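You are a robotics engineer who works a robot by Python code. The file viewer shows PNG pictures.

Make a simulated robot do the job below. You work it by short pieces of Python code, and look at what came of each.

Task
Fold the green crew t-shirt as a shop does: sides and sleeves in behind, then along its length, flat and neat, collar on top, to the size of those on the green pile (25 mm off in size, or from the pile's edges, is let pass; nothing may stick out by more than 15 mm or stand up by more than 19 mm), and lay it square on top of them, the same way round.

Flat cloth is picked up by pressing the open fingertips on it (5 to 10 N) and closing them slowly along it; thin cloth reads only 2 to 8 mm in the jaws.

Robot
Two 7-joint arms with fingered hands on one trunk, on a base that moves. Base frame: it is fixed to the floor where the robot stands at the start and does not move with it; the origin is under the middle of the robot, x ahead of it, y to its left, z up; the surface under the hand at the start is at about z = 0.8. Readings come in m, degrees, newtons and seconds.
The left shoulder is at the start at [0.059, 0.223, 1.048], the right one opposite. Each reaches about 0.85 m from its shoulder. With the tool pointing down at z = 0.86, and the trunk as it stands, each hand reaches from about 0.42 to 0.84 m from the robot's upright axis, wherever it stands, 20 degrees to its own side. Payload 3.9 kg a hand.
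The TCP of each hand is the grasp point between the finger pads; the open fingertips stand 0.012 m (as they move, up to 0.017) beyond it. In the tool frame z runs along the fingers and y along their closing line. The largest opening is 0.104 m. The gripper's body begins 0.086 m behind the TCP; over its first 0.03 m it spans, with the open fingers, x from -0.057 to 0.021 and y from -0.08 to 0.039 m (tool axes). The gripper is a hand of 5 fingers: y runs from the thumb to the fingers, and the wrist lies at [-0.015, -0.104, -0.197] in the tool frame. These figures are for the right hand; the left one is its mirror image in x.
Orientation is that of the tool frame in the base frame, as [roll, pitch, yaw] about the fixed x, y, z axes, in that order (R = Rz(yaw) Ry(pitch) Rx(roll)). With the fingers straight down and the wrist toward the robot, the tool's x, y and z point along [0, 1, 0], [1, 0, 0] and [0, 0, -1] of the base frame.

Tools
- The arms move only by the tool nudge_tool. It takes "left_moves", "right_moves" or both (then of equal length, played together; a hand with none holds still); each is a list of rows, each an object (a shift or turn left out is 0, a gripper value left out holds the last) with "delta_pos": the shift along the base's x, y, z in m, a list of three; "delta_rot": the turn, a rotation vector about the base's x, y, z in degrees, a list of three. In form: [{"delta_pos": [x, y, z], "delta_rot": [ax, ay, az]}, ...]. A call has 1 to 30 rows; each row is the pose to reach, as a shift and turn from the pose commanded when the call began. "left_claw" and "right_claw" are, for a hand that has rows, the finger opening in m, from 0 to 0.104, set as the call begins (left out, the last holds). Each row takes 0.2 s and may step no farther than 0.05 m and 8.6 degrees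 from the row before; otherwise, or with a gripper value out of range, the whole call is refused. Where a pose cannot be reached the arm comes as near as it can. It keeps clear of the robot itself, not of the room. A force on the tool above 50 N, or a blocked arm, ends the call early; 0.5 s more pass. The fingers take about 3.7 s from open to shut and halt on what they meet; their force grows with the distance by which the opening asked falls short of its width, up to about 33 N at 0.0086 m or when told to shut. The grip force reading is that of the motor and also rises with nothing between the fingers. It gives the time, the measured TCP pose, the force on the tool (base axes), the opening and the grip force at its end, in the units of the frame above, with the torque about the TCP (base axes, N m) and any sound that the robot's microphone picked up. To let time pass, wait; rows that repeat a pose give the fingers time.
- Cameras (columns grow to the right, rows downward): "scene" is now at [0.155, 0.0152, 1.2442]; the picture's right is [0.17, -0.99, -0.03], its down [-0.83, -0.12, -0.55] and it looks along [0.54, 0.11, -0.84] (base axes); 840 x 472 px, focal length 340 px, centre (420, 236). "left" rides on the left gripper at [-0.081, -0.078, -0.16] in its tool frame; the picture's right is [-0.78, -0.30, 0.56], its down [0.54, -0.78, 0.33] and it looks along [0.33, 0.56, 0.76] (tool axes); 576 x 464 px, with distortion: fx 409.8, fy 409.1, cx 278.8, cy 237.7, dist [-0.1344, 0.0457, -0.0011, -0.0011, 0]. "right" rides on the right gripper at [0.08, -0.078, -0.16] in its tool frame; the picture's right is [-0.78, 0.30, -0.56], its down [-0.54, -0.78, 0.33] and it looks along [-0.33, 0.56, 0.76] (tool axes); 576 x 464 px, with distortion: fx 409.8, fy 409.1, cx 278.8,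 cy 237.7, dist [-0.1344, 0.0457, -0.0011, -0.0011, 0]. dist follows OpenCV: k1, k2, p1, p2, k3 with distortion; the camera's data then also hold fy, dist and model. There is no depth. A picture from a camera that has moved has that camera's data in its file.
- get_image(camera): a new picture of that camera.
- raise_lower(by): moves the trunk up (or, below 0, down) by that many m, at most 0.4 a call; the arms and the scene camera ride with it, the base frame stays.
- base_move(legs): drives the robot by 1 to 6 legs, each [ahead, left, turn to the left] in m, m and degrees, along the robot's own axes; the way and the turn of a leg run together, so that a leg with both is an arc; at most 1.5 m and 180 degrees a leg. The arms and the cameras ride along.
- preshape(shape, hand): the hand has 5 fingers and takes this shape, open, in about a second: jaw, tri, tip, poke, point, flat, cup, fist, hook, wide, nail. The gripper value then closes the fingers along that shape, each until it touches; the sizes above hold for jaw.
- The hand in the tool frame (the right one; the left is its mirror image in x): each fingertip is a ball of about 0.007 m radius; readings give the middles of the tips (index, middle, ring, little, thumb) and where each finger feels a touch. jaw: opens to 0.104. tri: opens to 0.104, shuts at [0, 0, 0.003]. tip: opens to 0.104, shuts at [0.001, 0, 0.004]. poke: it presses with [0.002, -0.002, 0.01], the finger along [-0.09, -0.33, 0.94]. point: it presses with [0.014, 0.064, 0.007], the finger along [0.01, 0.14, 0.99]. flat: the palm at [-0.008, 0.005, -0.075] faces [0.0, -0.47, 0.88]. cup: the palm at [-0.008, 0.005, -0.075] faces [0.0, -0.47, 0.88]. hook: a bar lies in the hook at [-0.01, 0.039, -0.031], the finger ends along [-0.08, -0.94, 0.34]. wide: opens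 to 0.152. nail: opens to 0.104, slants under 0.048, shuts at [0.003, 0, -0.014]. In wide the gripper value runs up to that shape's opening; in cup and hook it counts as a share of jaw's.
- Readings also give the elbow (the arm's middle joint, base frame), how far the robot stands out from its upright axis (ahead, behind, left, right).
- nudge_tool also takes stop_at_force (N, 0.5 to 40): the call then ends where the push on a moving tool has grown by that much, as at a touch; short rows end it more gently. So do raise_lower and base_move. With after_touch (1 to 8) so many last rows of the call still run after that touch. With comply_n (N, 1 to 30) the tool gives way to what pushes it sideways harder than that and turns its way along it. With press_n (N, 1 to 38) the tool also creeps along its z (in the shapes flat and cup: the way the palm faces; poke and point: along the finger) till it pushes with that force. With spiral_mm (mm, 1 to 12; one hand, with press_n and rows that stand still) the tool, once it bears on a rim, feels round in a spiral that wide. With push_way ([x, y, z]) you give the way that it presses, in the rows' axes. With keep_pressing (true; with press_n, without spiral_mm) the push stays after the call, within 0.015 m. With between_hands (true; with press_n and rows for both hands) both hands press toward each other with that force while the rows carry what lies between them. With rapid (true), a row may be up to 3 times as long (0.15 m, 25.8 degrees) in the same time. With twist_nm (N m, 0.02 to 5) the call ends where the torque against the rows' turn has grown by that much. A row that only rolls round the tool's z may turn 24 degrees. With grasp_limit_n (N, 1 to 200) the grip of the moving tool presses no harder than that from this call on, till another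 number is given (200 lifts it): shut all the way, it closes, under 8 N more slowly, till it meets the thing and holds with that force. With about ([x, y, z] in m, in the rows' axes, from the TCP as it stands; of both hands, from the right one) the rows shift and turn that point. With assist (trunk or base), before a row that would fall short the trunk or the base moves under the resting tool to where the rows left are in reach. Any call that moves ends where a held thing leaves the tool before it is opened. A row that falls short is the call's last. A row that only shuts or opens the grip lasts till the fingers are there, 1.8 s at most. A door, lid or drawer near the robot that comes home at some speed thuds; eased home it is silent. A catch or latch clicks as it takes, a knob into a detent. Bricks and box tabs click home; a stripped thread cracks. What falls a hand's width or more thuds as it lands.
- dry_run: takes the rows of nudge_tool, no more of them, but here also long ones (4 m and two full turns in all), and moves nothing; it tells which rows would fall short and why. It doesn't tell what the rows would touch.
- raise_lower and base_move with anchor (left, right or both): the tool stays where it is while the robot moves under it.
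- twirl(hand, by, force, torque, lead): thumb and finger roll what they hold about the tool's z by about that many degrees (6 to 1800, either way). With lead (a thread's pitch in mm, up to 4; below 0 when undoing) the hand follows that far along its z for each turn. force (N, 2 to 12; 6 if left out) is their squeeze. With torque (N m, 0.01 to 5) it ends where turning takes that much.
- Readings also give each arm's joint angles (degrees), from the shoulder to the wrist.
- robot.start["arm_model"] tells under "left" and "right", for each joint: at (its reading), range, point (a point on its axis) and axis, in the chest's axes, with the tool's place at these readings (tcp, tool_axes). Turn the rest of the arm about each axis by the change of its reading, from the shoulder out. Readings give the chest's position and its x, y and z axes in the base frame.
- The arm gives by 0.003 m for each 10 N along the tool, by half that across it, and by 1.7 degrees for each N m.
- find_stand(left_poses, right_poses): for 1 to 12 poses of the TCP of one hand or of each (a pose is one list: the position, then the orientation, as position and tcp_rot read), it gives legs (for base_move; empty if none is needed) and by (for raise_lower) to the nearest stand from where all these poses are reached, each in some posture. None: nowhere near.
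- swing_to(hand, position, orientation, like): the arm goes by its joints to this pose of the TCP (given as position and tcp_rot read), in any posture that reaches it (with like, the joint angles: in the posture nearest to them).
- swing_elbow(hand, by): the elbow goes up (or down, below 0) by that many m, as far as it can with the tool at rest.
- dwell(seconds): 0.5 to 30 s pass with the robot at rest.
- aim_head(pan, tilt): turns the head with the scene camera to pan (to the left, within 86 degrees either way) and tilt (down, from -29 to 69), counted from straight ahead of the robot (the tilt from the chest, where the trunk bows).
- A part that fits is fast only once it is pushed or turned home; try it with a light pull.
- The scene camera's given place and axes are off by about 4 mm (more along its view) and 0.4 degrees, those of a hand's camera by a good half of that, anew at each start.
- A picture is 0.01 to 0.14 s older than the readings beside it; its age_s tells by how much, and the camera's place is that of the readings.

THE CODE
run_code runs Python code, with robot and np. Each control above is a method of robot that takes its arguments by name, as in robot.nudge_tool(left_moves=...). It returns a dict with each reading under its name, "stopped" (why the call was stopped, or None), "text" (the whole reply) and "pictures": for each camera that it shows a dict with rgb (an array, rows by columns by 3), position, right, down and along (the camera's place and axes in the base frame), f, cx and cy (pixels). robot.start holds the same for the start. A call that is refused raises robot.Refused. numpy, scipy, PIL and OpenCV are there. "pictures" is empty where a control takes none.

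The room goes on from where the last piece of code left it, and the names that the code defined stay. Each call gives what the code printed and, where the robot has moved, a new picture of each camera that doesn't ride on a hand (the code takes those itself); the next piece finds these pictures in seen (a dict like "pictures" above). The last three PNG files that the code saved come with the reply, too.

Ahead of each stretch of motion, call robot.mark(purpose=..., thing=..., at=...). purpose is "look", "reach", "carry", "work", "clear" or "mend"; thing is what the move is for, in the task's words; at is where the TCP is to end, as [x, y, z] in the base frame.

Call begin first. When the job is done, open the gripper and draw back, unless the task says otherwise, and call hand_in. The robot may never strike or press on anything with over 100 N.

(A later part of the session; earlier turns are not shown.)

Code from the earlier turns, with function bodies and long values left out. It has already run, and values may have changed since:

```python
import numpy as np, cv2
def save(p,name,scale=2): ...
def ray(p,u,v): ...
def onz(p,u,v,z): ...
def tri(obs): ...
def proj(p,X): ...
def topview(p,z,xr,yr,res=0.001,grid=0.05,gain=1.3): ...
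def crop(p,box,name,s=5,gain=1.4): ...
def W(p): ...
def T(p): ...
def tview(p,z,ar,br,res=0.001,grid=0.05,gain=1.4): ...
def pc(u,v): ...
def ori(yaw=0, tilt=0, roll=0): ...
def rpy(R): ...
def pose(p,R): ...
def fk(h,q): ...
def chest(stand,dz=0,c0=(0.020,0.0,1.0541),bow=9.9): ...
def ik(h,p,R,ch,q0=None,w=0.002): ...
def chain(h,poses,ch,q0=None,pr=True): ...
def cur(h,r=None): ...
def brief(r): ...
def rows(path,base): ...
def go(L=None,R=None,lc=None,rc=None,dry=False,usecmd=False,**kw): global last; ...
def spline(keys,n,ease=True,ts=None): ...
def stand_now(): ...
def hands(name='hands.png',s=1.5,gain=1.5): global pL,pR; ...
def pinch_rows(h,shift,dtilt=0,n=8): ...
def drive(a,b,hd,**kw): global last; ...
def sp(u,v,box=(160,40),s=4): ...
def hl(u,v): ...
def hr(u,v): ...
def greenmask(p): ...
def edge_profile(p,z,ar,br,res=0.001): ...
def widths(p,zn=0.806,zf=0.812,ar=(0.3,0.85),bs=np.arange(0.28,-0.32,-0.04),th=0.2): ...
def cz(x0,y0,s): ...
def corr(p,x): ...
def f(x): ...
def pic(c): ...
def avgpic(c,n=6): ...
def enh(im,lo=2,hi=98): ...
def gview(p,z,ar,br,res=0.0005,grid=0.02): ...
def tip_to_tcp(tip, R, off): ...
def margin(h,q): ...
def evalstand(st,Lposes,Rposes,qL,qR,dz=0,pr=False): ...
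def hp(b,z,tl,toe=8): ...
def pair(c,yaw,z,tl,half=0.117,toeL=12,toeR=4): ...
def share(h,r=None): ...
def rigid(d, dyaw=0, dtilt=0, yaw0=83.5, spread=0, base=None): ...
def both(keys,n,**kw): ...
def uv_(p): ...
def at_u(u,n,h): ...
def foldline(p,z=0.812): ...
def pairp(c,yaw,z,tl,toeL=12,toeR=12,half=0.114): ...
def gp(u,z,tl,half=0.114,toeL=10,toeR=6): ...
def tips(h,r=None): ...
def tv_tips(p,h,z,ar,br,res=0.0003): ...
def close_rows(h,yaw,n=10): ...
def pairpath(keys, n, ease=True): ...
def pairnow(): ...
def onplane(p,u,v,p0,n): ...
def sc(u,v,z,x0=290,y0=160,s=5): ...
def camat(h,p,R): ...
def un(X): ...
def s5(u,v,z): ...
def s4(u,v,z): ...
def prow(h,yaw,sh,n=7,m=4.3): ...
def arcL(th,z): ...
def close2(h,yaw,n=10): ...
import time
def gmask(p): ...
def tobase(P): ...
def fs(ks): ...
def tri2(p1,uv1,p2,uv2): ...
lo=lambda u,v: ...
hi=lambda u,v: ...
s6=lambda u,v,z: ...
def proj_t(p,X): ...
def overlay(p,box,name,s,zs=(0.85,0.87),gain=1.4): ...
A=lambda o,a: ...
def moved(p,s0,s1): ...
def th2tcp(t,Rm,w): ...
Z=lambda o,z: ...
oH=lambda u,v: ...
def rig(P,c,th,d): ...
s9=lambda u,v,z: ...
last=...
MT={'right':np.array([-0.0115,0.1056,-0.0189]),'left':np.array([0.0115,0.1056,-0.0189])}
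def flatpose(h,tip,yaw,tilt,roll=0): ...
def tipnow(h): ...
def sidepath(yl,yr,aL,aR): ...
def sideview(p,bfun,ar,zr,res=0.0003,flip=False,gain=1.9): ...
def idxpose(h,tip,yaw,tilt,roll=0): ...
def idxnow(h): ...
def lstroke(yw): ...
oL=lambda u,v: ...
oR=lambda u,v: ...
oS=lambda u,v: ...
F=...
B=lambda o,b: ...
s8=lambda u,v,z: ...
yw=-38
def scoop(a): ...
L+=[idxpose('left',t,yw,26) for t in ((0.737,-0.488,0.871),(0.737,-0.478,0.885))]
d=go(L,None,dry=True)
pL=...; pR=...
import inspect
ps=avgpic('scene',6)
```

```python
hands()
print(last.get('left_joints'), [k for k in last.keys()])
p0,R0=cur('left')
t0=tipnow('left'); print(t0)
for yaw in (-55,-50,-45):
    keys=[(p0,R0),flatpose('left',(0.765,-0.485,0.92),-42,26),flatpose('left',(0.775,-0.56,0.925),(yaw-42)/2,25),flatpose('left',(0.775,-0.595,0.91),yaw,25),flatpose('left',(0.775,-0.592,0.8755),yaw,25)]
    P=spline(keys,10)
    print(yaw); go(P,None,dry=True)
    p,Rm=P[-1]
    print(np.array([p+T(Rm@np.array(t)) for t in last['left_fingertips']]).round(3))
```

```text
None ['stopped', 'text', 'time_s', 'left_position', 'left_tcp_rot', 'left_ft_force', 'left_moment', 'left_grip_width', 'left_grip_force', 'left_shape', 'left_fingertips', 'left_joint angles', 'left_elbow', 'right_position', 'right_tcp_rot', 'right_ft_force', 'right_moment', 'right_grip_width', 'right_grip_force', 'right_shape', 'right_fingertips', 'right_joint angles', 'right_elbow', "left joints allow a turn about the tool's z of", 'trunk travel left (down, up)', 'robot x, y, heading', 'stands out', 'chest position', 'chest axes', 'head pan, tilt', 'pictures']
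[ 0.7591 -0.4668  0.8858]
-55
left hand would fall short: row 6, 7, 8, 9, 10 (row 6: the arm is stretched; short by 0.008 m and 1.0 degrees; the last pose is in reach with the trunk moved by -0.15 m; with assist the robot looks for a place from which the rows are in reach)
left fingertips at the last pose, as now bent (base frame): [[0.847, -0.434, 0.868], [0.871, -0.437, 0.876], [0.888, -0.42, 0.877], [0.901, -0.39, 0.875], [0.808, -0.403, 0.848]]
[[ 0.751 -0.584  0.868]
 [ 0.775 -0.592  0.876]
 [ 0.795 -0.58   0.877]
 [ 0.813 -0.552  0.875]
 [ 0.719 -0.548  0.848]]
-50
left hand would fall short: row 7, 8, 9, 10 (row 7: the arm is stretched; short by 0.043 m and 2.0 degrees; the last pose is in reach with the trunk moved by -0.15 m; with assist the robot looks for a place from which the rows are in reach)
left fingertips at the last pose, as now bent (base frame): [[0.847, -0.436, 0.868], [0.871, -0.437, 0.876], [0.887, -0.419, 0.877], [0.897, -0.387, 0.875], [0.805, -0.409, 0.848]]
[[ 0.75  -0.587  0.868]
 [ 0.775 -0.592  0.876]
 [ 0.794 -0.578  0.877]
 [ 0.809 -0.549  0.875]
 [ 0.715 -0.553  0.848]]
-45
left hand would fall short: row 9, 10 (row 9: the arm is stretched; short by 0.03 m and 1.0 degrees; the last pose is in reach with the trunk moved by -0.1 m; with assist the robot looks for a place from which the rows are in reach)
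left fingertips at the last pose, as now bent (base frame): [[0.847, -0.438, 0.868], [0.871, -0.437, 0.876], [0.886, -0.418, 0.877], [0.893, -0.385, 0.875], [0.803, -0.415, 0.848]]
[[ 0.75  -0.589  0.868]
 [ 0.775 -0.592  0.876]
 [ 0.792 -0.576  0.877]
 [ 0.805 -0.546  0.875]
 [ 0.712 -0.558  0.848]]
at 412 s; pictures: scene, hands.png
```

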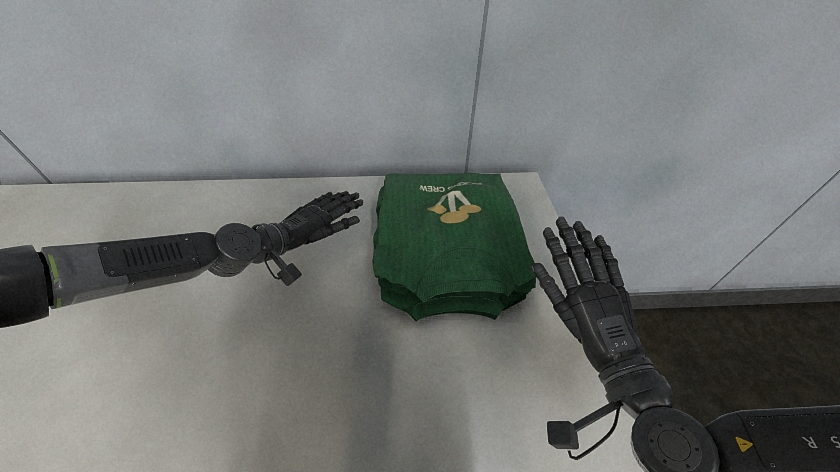

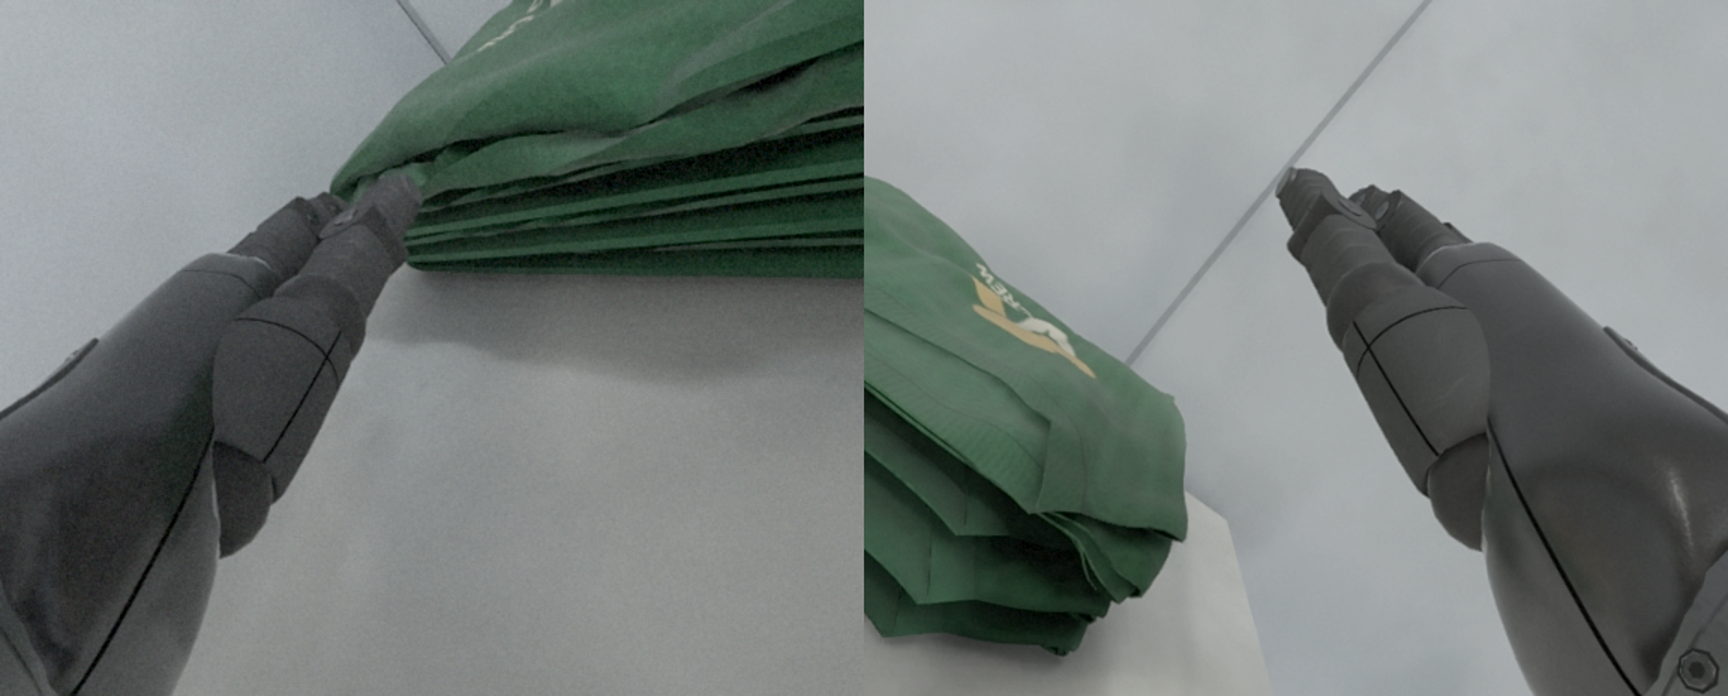

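```python
print(MT)
print(last['left_fingertips'], last['left_shape'], last['left_joint angles'], last['left_elbow'], last['trunk travel left (down, up)'])
from scipy.optimize import least_squares
for h in ('left','right'):
    p0,R0=cur(h)
    r=least_squares(lambda x:(ori(*x)-R0).ravel(),[-38,26,0]); print(h,r.x,r.cost)
for tilt in (25,35,45,50,55,60):
    p,Rm=flatpose('left',(0.775,-0.592,0.8755),-50,tilt)
    print(tilt,p.round(3),np.array([p+T(Rm@np.array(t)) for t in last['left_fingertips']])[:,2].round(3))
```

```text
{'right': array([-0.0115,  0.1056, -0.0189]), 'left': array([ 0.0115,  0.1056, -0.0189])}
[[-0.0119, 0.0956, -0.0255], [0.0114, 0.1064, -0.0191], [0.0329, 0.0976, -0.0235], [0.0545, 0.0775, -0.038], [-0.0408, 0.0569, -0.0472]] flat [81.8, 49.9, -111.4, 87.9, 139.1, 6.0, -53.4] [0.368, -0.064, 1.107] [-0.274, 0.118]
left [-10.8   0.   -0. ] 7.084864157536968e-27
right [-10.8  -0.   -0. ] 1.9188292043863254e-26
25 [ 0.754 -0.619  0.773] [0.872 0.876 0.864 0.843 0.846]
35 [ 0.765 -0.632  0.776] [0.872 0.876 0.862 0.838 0.843]
45 [ 0.776 -0.645  0.782] [0.872 0.876 0.861 0.834 0.841]
50 [ 0.781 -0.651  0.786] [0.872 0.876 0.86  0.832 0.84 ]
55 [ 0.786 -0.657  0.79 ] [0.872 0.876 0.86  0.831 0.84 ]
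60 [ 0.791 -0.663  0.796] [0.872 0.876 0.86  0.83  0.84 ]
at 412 s; pictures: none, as the robot has not moved
```

```python
R0=np.array([[0,1,0],[1,0,0],[0,0,-1]],float).T
brief(last)
pc,Rc=cur('left')
for yaw in (-55,-50,-45):
    keys=[(pc,Rc),flatpose('left',(0.763,-0.480,0.915),-41,26),flatpose('left',(0.772,-0.55,0.927),(yaw-42)/2,25),flatpose('left',(0.775,-0.595,0.91),yaw,25),flatpose('left',(0.775,-0.592,0.8755),yaw,25)]
    P=spline(keys,10)
    print(yaw); go(P,None,dry=True)
    p,Rm=P[-1]
    print(np.array([p+T(Rm@np.array(t)) for t in last['left_fingertips']]).round(3), 'palm',(p+T(Rm@np.array([0.008,0.005,-0.075]))).round(3),'cam',(p+T(Rm@np.array([-0.081,-0.078,-0.16]))).round(3))
```

```text
t 412.2 stopped None
  left [ 0.6842 -0.4226  0.8219] yaw,tilt,roll [-38.2  26.4  -0.1] F [-0.   0.4  0.2] w 0.0959 gf 0.0 q [  82   50 -111   88  139    6  -53]
  right [ 0.4741 -0.7997  0.9328] yaw,tilt,roll [15.2 54.1 -7.9] F [ 0.7 -0.   0.5] w 0.0959 gf 0.2 q [  78   68 -129  140  -56  -77  112]
  | left joints allow a turn about the tool's z of: [160.0, -30.0]
-55
every row is in reach
left fingertips at the last pose, as now bent (base frame): [[0.847, -0.445, 0.877], [0.871, -0.437, 0.876], [0.88, -0.415, 0.877], [0.878, -0.381, 0.881], [0.795, -0.435, 0.88]]
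[[ 0.749 -0.596  0.877]
 [ 0.775 -0.593  0.876]
 [ 0.787 -0.572  0.876]
 [ 0.791 -0.54   0.881]
 [ 0.7   -0.576  0.881]] palm [ 0.706 -0.5    0.884] cam [ 0.57  -0.46   0.926]
-50
every row is in reach
left fingertips at the last pose, as now bent (base frame): [[0.848, -0.447, 0.877], [0.872, -0.437, 0.876], [0.878, -0.414, 0.877], [0.873, -0.381, 0.881], [0.795, -0.442, 0.88]]
[[ 0.749 -0.598  0.877]
 [ 0.775 -0.593  0.876]
 [ 0.785 -0.571  0.876]
 [ 0.786 -0.539  0.881]
 [ 0.699 -0.583  0.881]] palm [ 0.698 -0.506  0.884] cam [ 0.559 -0.478  0.926]
-45
every row is in reach
left fingertips at the last pose, as now bent (base frame): [[0.849, -0.449, 0.877], [0.872, -0.437, 0.876], [0.876, -0.413, 0.877], [0.868, -0.381, 0.881], [0.796, -0.448, 0.88]]
[[ 0.75  -0.6    0.877]
 [ 0.775 -0.593  0.876]
 [ 0.784 -0.57   0.876]
 [ 0.782 -0.538  0.881]
 [ 0.698 -0.589  0.881]] palm [ 0.691 -0.513  0.884] cam [ 0.55  -0.498  0.926]
at 412 s; pictures: scene
```

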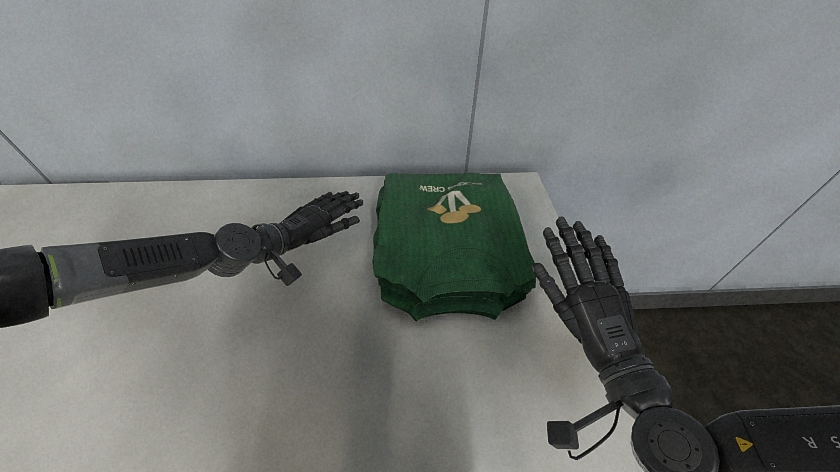

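```python
yaw=-50
pc,Rc=cur('left')
tgt=flatpose('left',(0.772,-0.592,0.8755),yaw,25)
robot.mark(purpose="work",thing="green crew t-shirt (pat its left side flat)",at=list(W(tgt[0])))
keys=[(pc,Rc),flatpose('left',(0.762,-0.478,0.914),-40,26),flatpose('left',(0.769,-0.545,0.928),-46,25),flatpose('left',(0.772,-0.597,0.912),yaw,25)]
P=spline(keys,7)
P+=[flatpose('left',(0.772,b,z),yaw,25) for b,z in ((-0.597,0.899),(-0.596,0.889),(-0.594,0.881),(-0.592,0.8765),(-0.591,0.8755),(-0.591,0.8755))]
go(P,None,dry=True)
r=go(P,None)
print(tips('left').round(3))
hands()
ps=avgpic('scene',4)
overlay(ps,(360,160,560,335),'cs.png',8,zs=(),gain=1.8)
```

```text
every row is in reach
left fingertips at the last pose, as now bent (base frame): [[0.845, -0.447, 0.877], [0.868, -0.436, 0.876], [0.875, -0.413, 0.877], [0.87, -0.381, 0.881], [0.792, -0.441, 0.88]]
t 415.3 stopped None
  left [ 0.7075 -0.5319  0.8151] yaw,tilt,roll [-50.4  25.    0.6] F [-0.2 -0.4  3.3] w 0.0959 gf 0.1 q [  78   34 -104   74  135   -5  -54]
  right [ 0.4742 -0.8003  0.9324] yaw,tilt,roll [15.2 54.1 -7.9] F [0.7 0.1 0.6] w 0.0959 gf 0.1 q [  78   68 -129  140  -56  -77  112]
  | left joints allow a turn about the tool's z of: [70.0, -30.0]
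[[ 0.746 -0.598  0.879]
 [ 0.772 -0.592  0.878]
 [ 0.782 -0.572  0.879]
 [ 0.784 -0.539  0.883]
 [ 0.696 -0.583  0.882]]
at 416 s; pictures: scene, hands.png, cs.png
```

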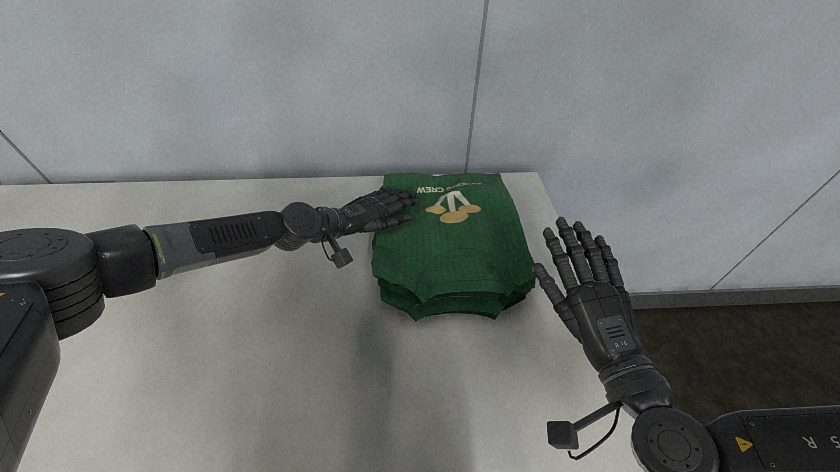

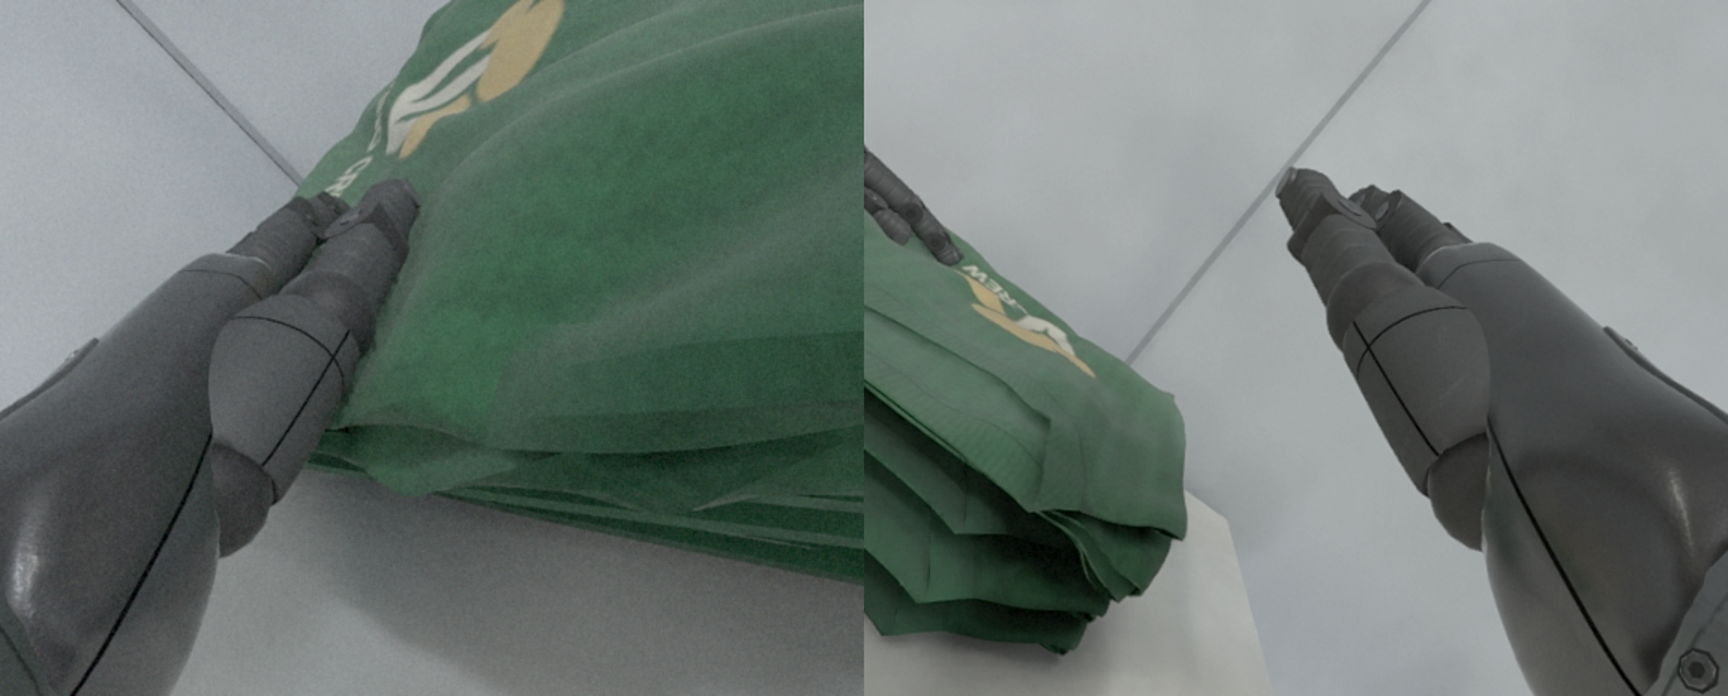

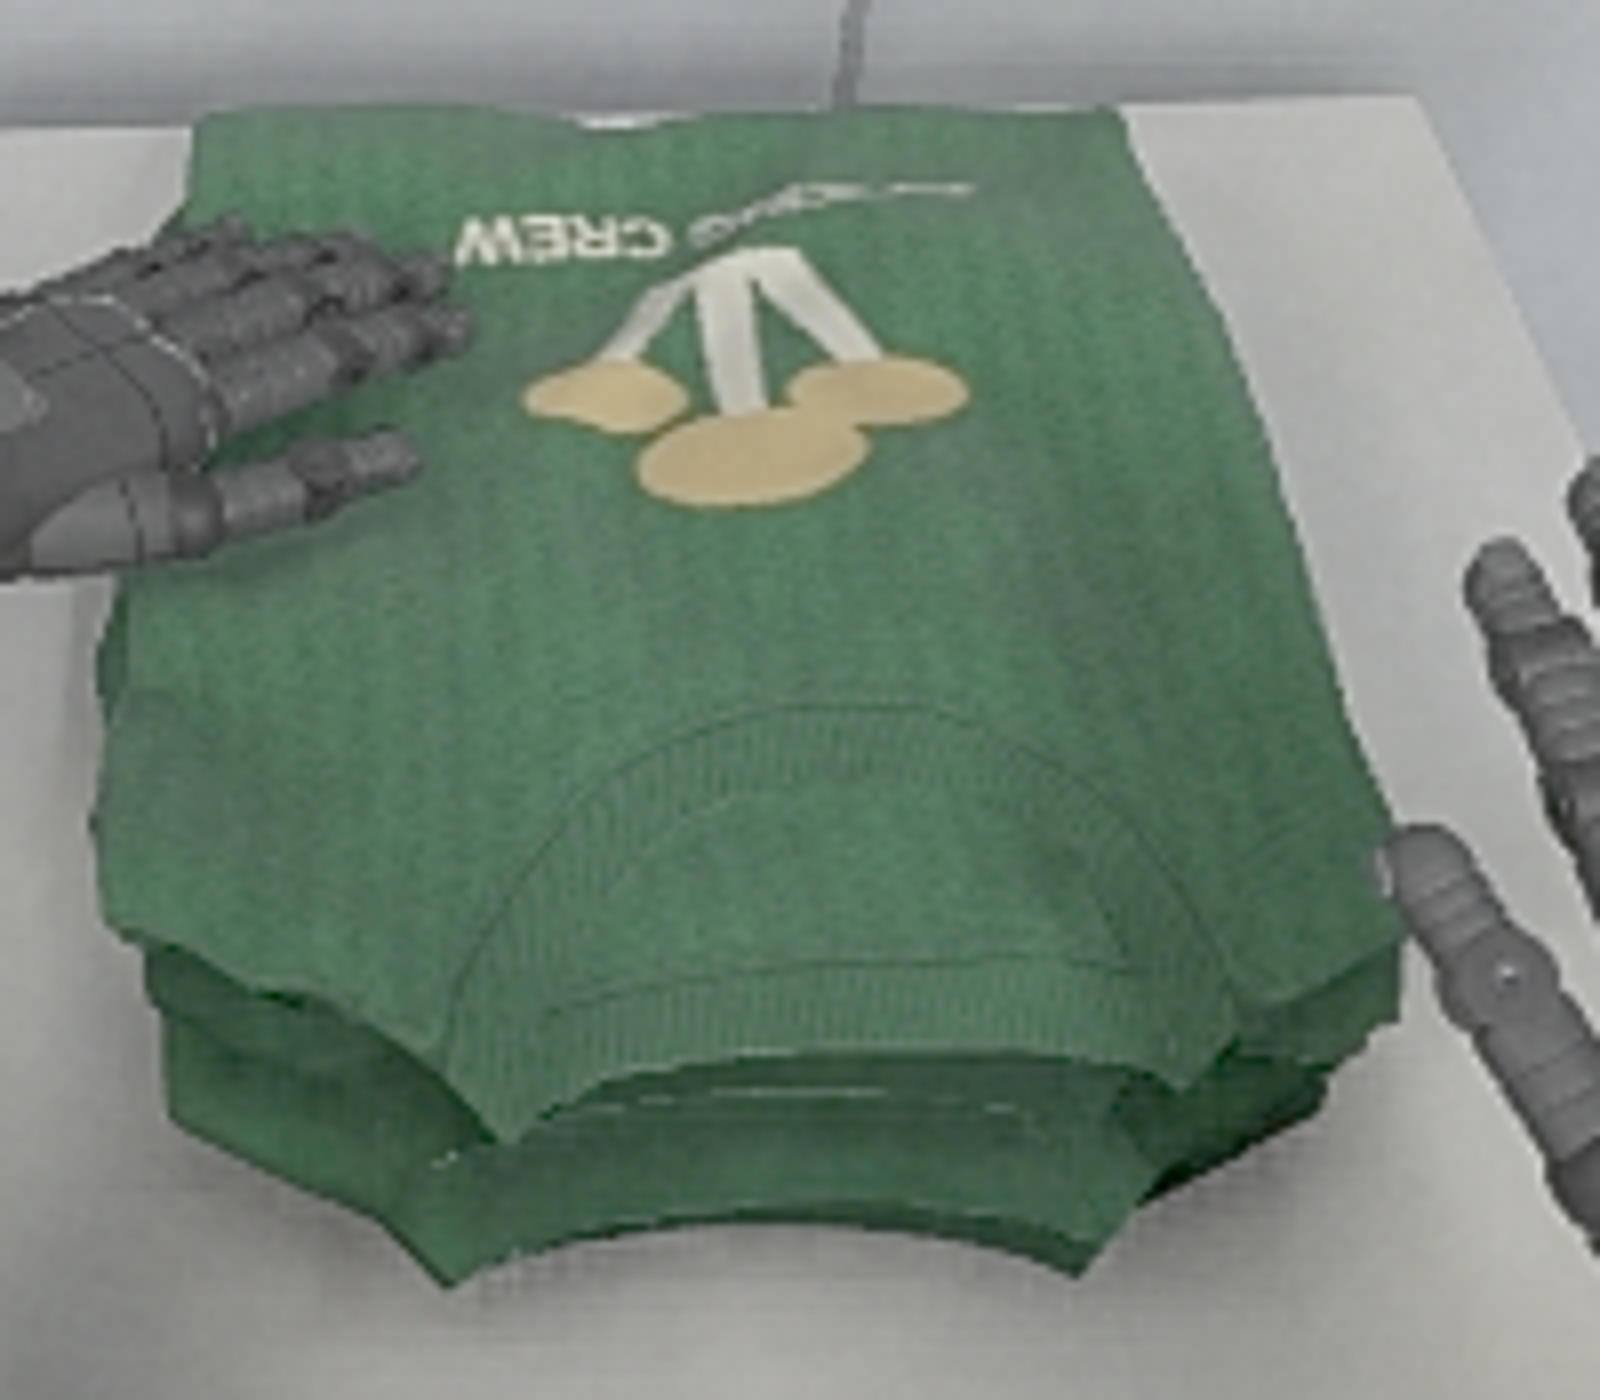

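```python
for uv in ((90,825),(100,670),(108,920),(195,120),(1400,960),(1390,820),(1125,115)):
    print(uv, s8(*uv,0.868), s8(*uv,0.878))
pc,Rc=cur('left')
end=flatpose('left',(0.735,-0.44,0.925),-42,27)
robot.mark(purpose="clear",thing="green crew t-shirt",at=list(W(end[0])))
P=[flatpose('left',(0.772,-0.592,z),-50,25) for z in (0.886,0.902)]
P+=spline([P[-1],flatpose('left',(0.768,-0.575,0.922),-49,25),flatpose('left',(0.752,-0.51,0.93),-46,26),end],5)
d=go(P,None,dry=True)
if 'short' not in d['text']:
    r=go(P,None)
hands()
ps=avgpic('scene',6)
overlay(ps,(360,160,560,335),'cs.png',8,zs=(),gain=1.8)
```

```text
(90, 825) [ 0.585 -0.509  0.868] [ 0.577 -0.511  0.878]
(100, 670) [ 0.634 -0.508  0.868] [ 0.625 -0.51   0.878]
(108, 920) [ 0.558 -0.515  0.868] [ 0.55  -0.516  0.878]
(195, 120) [ 0.856 -0.523  0.868] [ 0.843 -0.524  0.878]
(1400, 960) [ 0.538 -0.804  0.868] [ 0.531 -0.799  0.878]
(1390, 820) [ 0.578 -0.812  0.868] [ 0.57  -0.807  0.878]
(1125, 115) [ 0.851 -0.803  0.868] [ 0.838 -0.799  0.878]
every row is in reach
left fingertips at the last pose, as now bent (base frame): [[0.782, -0.307, 0.925], [0.803, -0.294, 0.924], [0.806, -0.27, 0.923], [0.797, -0.238, 0.927], [0.728, -0.308, 0.927]]
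t 417.7 stopped None
  left [ 0.6628 -0.3899  0.8596] yaw,tilt,roll [-41.5  26.9  -0.3] F [0.1 0.8 0.4] w 0.0959 gf 0.0 q [  81   59 -104   93  130   -3  -49]
  right [ 0.4741 -0.7995  0.9329] yaw,tilt,roll [15.2 54.1 -7.9] F [ 0.2 -0.2  0.9] w 0.0959 gf 0.2 q [  78   68 -129  140  -56  -77  112]
  | left joints allow a turn about the tool's z of: [160.0, -30.0]
at 418 s; pictures: scene, hands.png, cs.png
```

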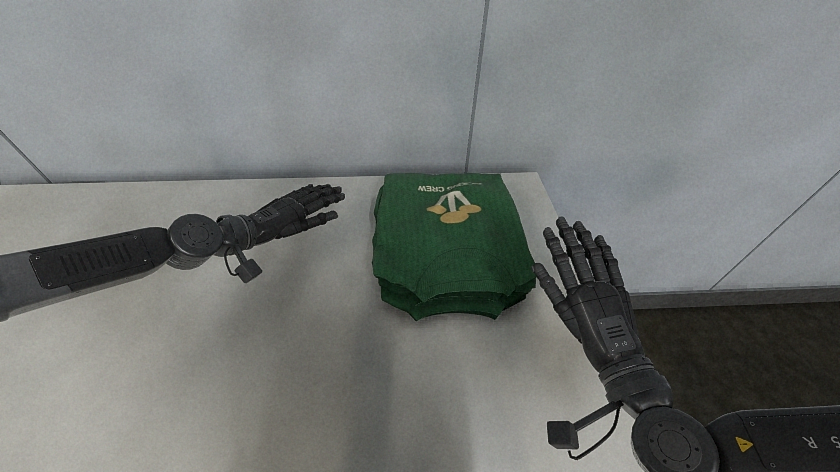

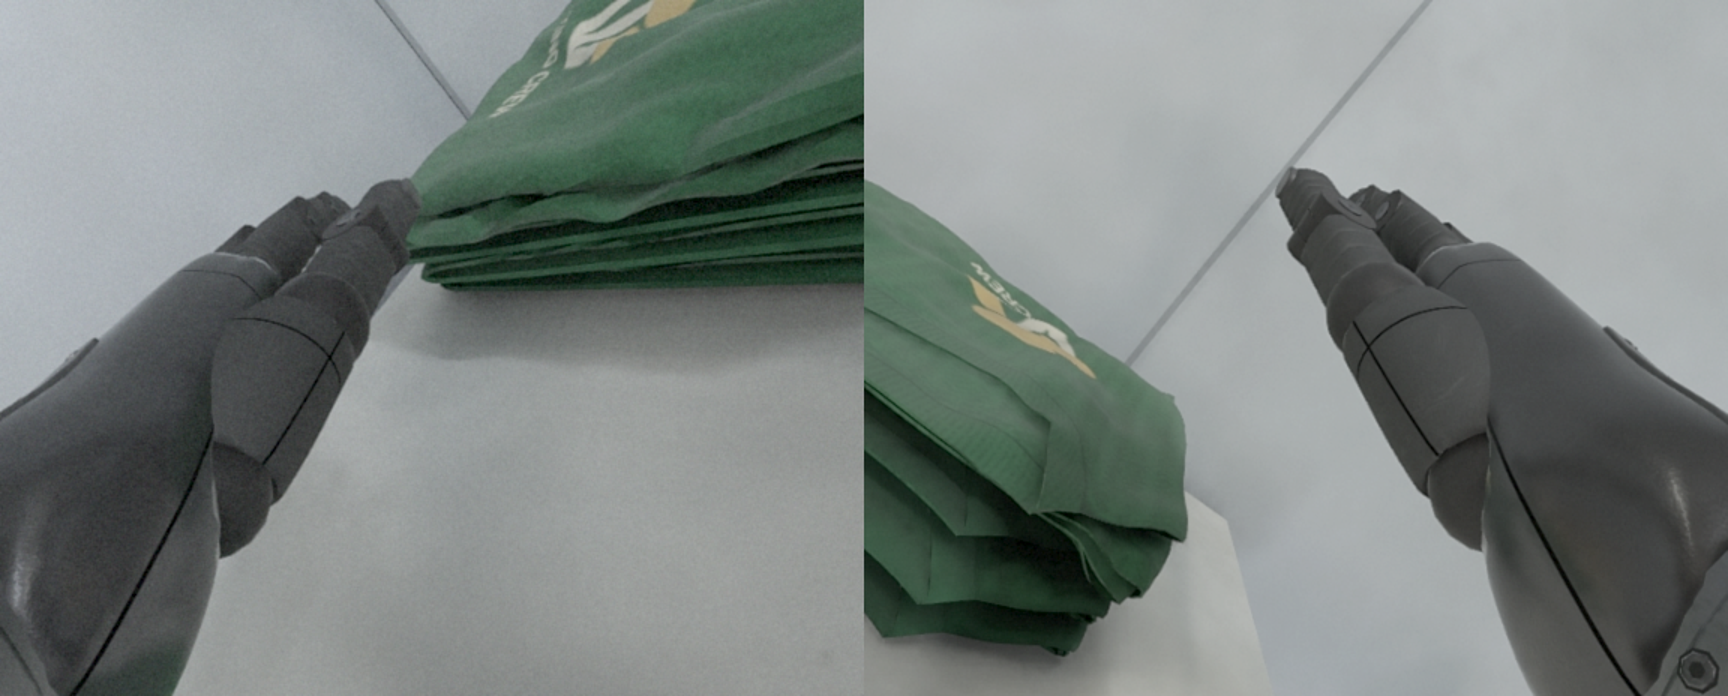

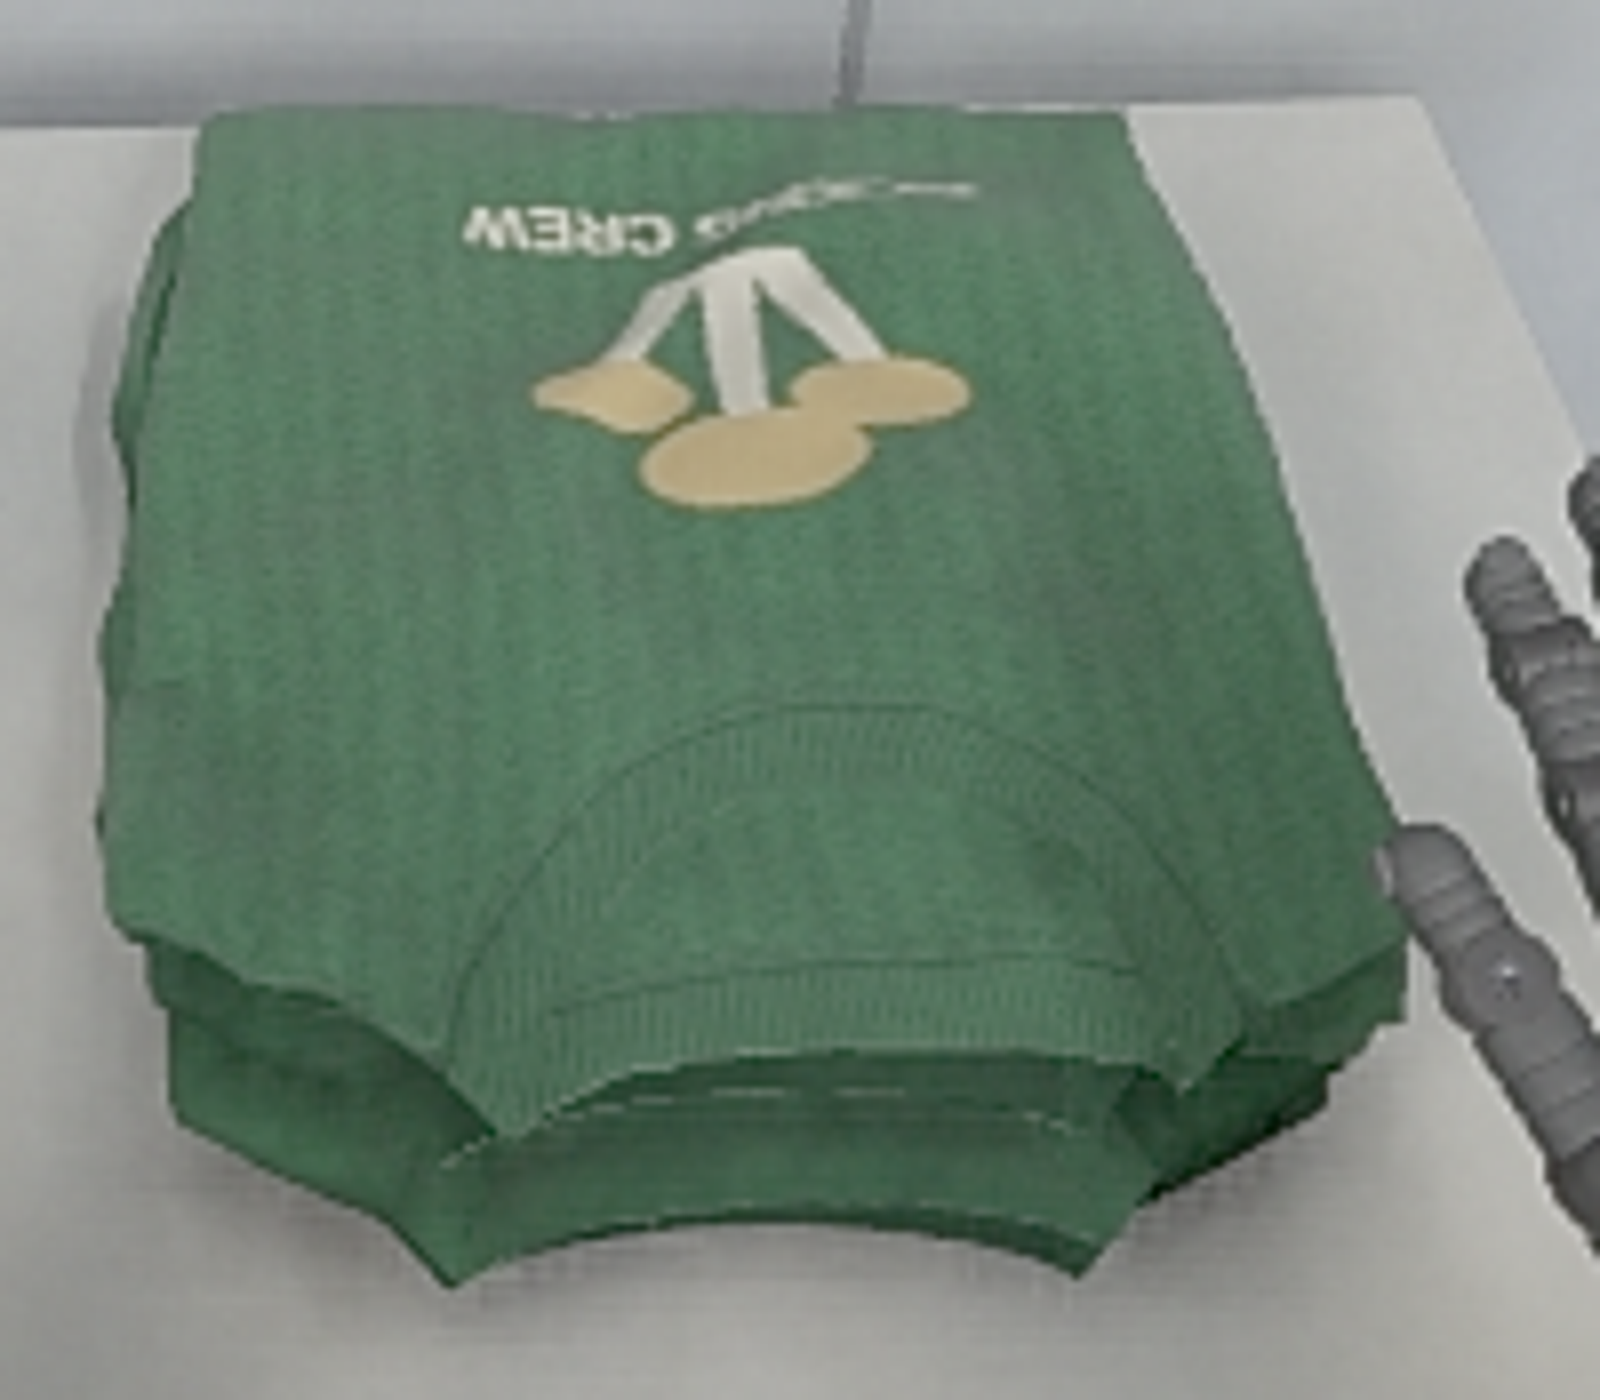

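```python
for uv in ((200,120),(190,205),(160,235),(135,290),(113,390),(113,430),(130,490),(120,580),(100,650),(108,720),(98,830),(110,915),(175,285),(140,410),(140,620)):
    print(uv, s8(*uv,0.862), s8(*uv,0.875))
for uv in ((1128,118),(1140,170),(1225,320),(1280,465),(1345,700),(1390,815),(1405,940),(1403,1020)):
    print(uv, s8(*uv,0.862), s8(*uv,0.875))
pL=avgpic('left',5); pR=avgpic('right',5)
crop(pL,(250,0,576,230),'cl.png',5,1.8)
crop(pR,(0,100,260,450),'cr.png',4,1.6)
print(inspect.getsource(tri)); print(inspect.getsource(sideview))
print(oL,oR,oS)
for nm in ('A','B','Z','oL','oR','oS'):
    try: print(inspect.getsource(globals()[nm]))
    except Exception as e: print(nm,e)
```

```text
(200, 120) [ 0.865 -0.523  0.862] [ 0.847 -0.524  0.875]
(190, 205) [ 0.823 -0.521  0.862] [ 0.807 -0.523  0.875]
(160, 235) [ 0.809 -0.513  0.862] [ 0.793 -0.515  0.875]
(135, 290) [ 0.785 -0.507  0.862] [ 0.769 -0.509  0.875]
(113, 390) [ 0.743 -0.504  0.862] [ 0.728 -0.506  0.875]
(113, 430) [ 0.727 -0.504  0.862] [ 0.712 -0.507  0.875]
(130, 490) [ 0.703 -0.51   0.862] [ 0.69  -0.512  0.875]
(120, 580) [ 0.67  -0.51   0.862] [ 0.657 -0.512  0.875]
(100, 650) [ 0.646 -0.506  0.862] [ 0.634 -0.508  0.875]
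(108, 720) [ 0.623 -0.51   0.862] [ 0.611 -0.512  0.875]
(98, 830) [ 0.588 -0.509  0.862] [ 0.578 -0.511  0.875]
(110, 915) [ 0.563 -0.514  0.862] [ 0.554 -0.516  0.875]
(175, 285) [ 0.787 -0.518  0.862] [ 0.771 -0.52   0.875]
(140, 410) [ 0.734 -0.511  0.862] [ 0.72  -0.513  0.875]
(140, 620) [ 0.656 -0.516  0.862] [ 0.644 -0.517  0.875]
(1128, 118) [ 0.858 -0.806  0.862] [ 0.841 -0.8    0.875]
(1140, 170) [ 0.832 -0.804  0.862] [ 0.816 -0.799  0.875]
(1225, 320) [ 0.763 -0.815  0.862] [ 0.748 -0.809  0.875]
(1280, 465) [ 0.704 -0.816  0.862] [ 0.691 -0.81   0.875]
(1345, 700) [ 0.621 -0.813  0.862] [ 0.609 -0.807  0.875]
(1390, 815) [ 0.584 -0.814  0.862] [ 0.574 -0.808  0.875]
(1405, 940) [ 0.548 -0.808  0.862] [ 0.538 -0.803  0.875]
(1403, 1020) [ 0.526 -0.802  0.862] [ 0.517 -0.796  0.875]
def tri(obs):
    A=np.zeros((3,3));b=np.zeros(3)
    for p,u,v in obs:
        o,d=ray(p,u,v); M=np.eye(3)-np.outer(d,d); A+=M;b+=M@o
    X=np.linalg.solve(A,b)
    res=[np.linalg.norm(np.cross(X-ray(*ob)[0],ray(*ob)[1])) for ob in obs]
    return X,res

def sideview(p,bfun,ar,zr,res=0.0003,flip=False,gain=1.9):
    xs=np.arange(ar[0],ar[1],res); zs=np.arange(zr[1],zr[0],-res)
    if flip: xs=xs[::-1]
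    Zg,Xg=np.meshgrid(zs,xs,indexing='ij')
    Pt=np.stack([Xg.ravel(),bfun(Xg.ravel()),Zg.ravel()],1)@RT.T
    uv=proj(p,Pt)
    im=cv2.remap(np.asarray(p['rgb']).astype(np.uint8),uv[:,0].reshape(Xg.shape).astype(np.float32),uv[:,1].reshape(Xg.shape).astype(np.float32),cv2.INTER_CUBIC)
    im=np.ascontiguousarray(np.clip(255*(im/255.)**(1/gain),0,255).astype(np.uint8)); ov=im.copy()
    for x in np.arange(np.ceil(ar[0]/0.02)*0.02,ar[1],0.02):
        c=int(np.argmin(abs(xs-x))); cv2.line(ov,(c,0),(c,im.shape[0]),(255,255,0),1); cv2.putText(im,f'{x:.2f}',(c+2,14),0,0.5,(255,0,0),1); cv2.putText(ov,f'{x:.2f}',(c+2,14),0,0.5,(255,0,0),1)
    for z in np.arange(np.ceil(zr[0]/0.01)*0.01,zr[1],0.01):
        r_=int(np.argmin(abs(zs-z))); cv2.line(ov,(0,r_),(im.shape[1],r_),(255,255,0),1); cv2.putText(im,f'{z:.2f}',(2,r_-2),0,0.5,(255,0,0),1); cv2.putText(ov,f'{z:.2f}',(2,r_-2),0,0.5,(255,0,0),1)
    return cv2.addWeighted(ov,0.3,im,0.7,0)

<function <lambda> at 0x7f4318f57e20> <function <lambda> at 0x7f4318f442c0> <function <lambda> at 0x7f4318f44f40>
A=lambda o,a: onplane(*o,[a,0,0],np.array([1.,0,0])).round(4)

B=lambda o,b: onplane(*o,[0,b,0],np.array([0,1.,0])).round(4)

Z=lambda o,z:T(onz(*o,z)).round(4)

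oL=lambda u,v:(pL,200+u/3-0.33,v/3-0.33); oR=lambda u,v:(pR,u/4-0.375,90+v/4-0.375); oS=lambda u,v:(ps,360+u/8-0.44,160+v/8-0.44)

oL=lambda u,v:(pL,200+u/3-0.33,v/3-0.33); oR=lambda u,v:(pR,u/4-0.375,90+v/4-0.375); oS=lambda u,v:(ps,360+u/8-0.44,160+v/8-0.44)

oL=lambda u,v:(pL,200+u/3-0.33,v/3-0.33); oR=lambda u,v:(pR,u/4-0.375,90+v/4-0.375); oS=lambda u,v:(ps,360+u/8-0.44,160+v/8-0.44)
at 418 s; pictures: cl.png, cr.png
```

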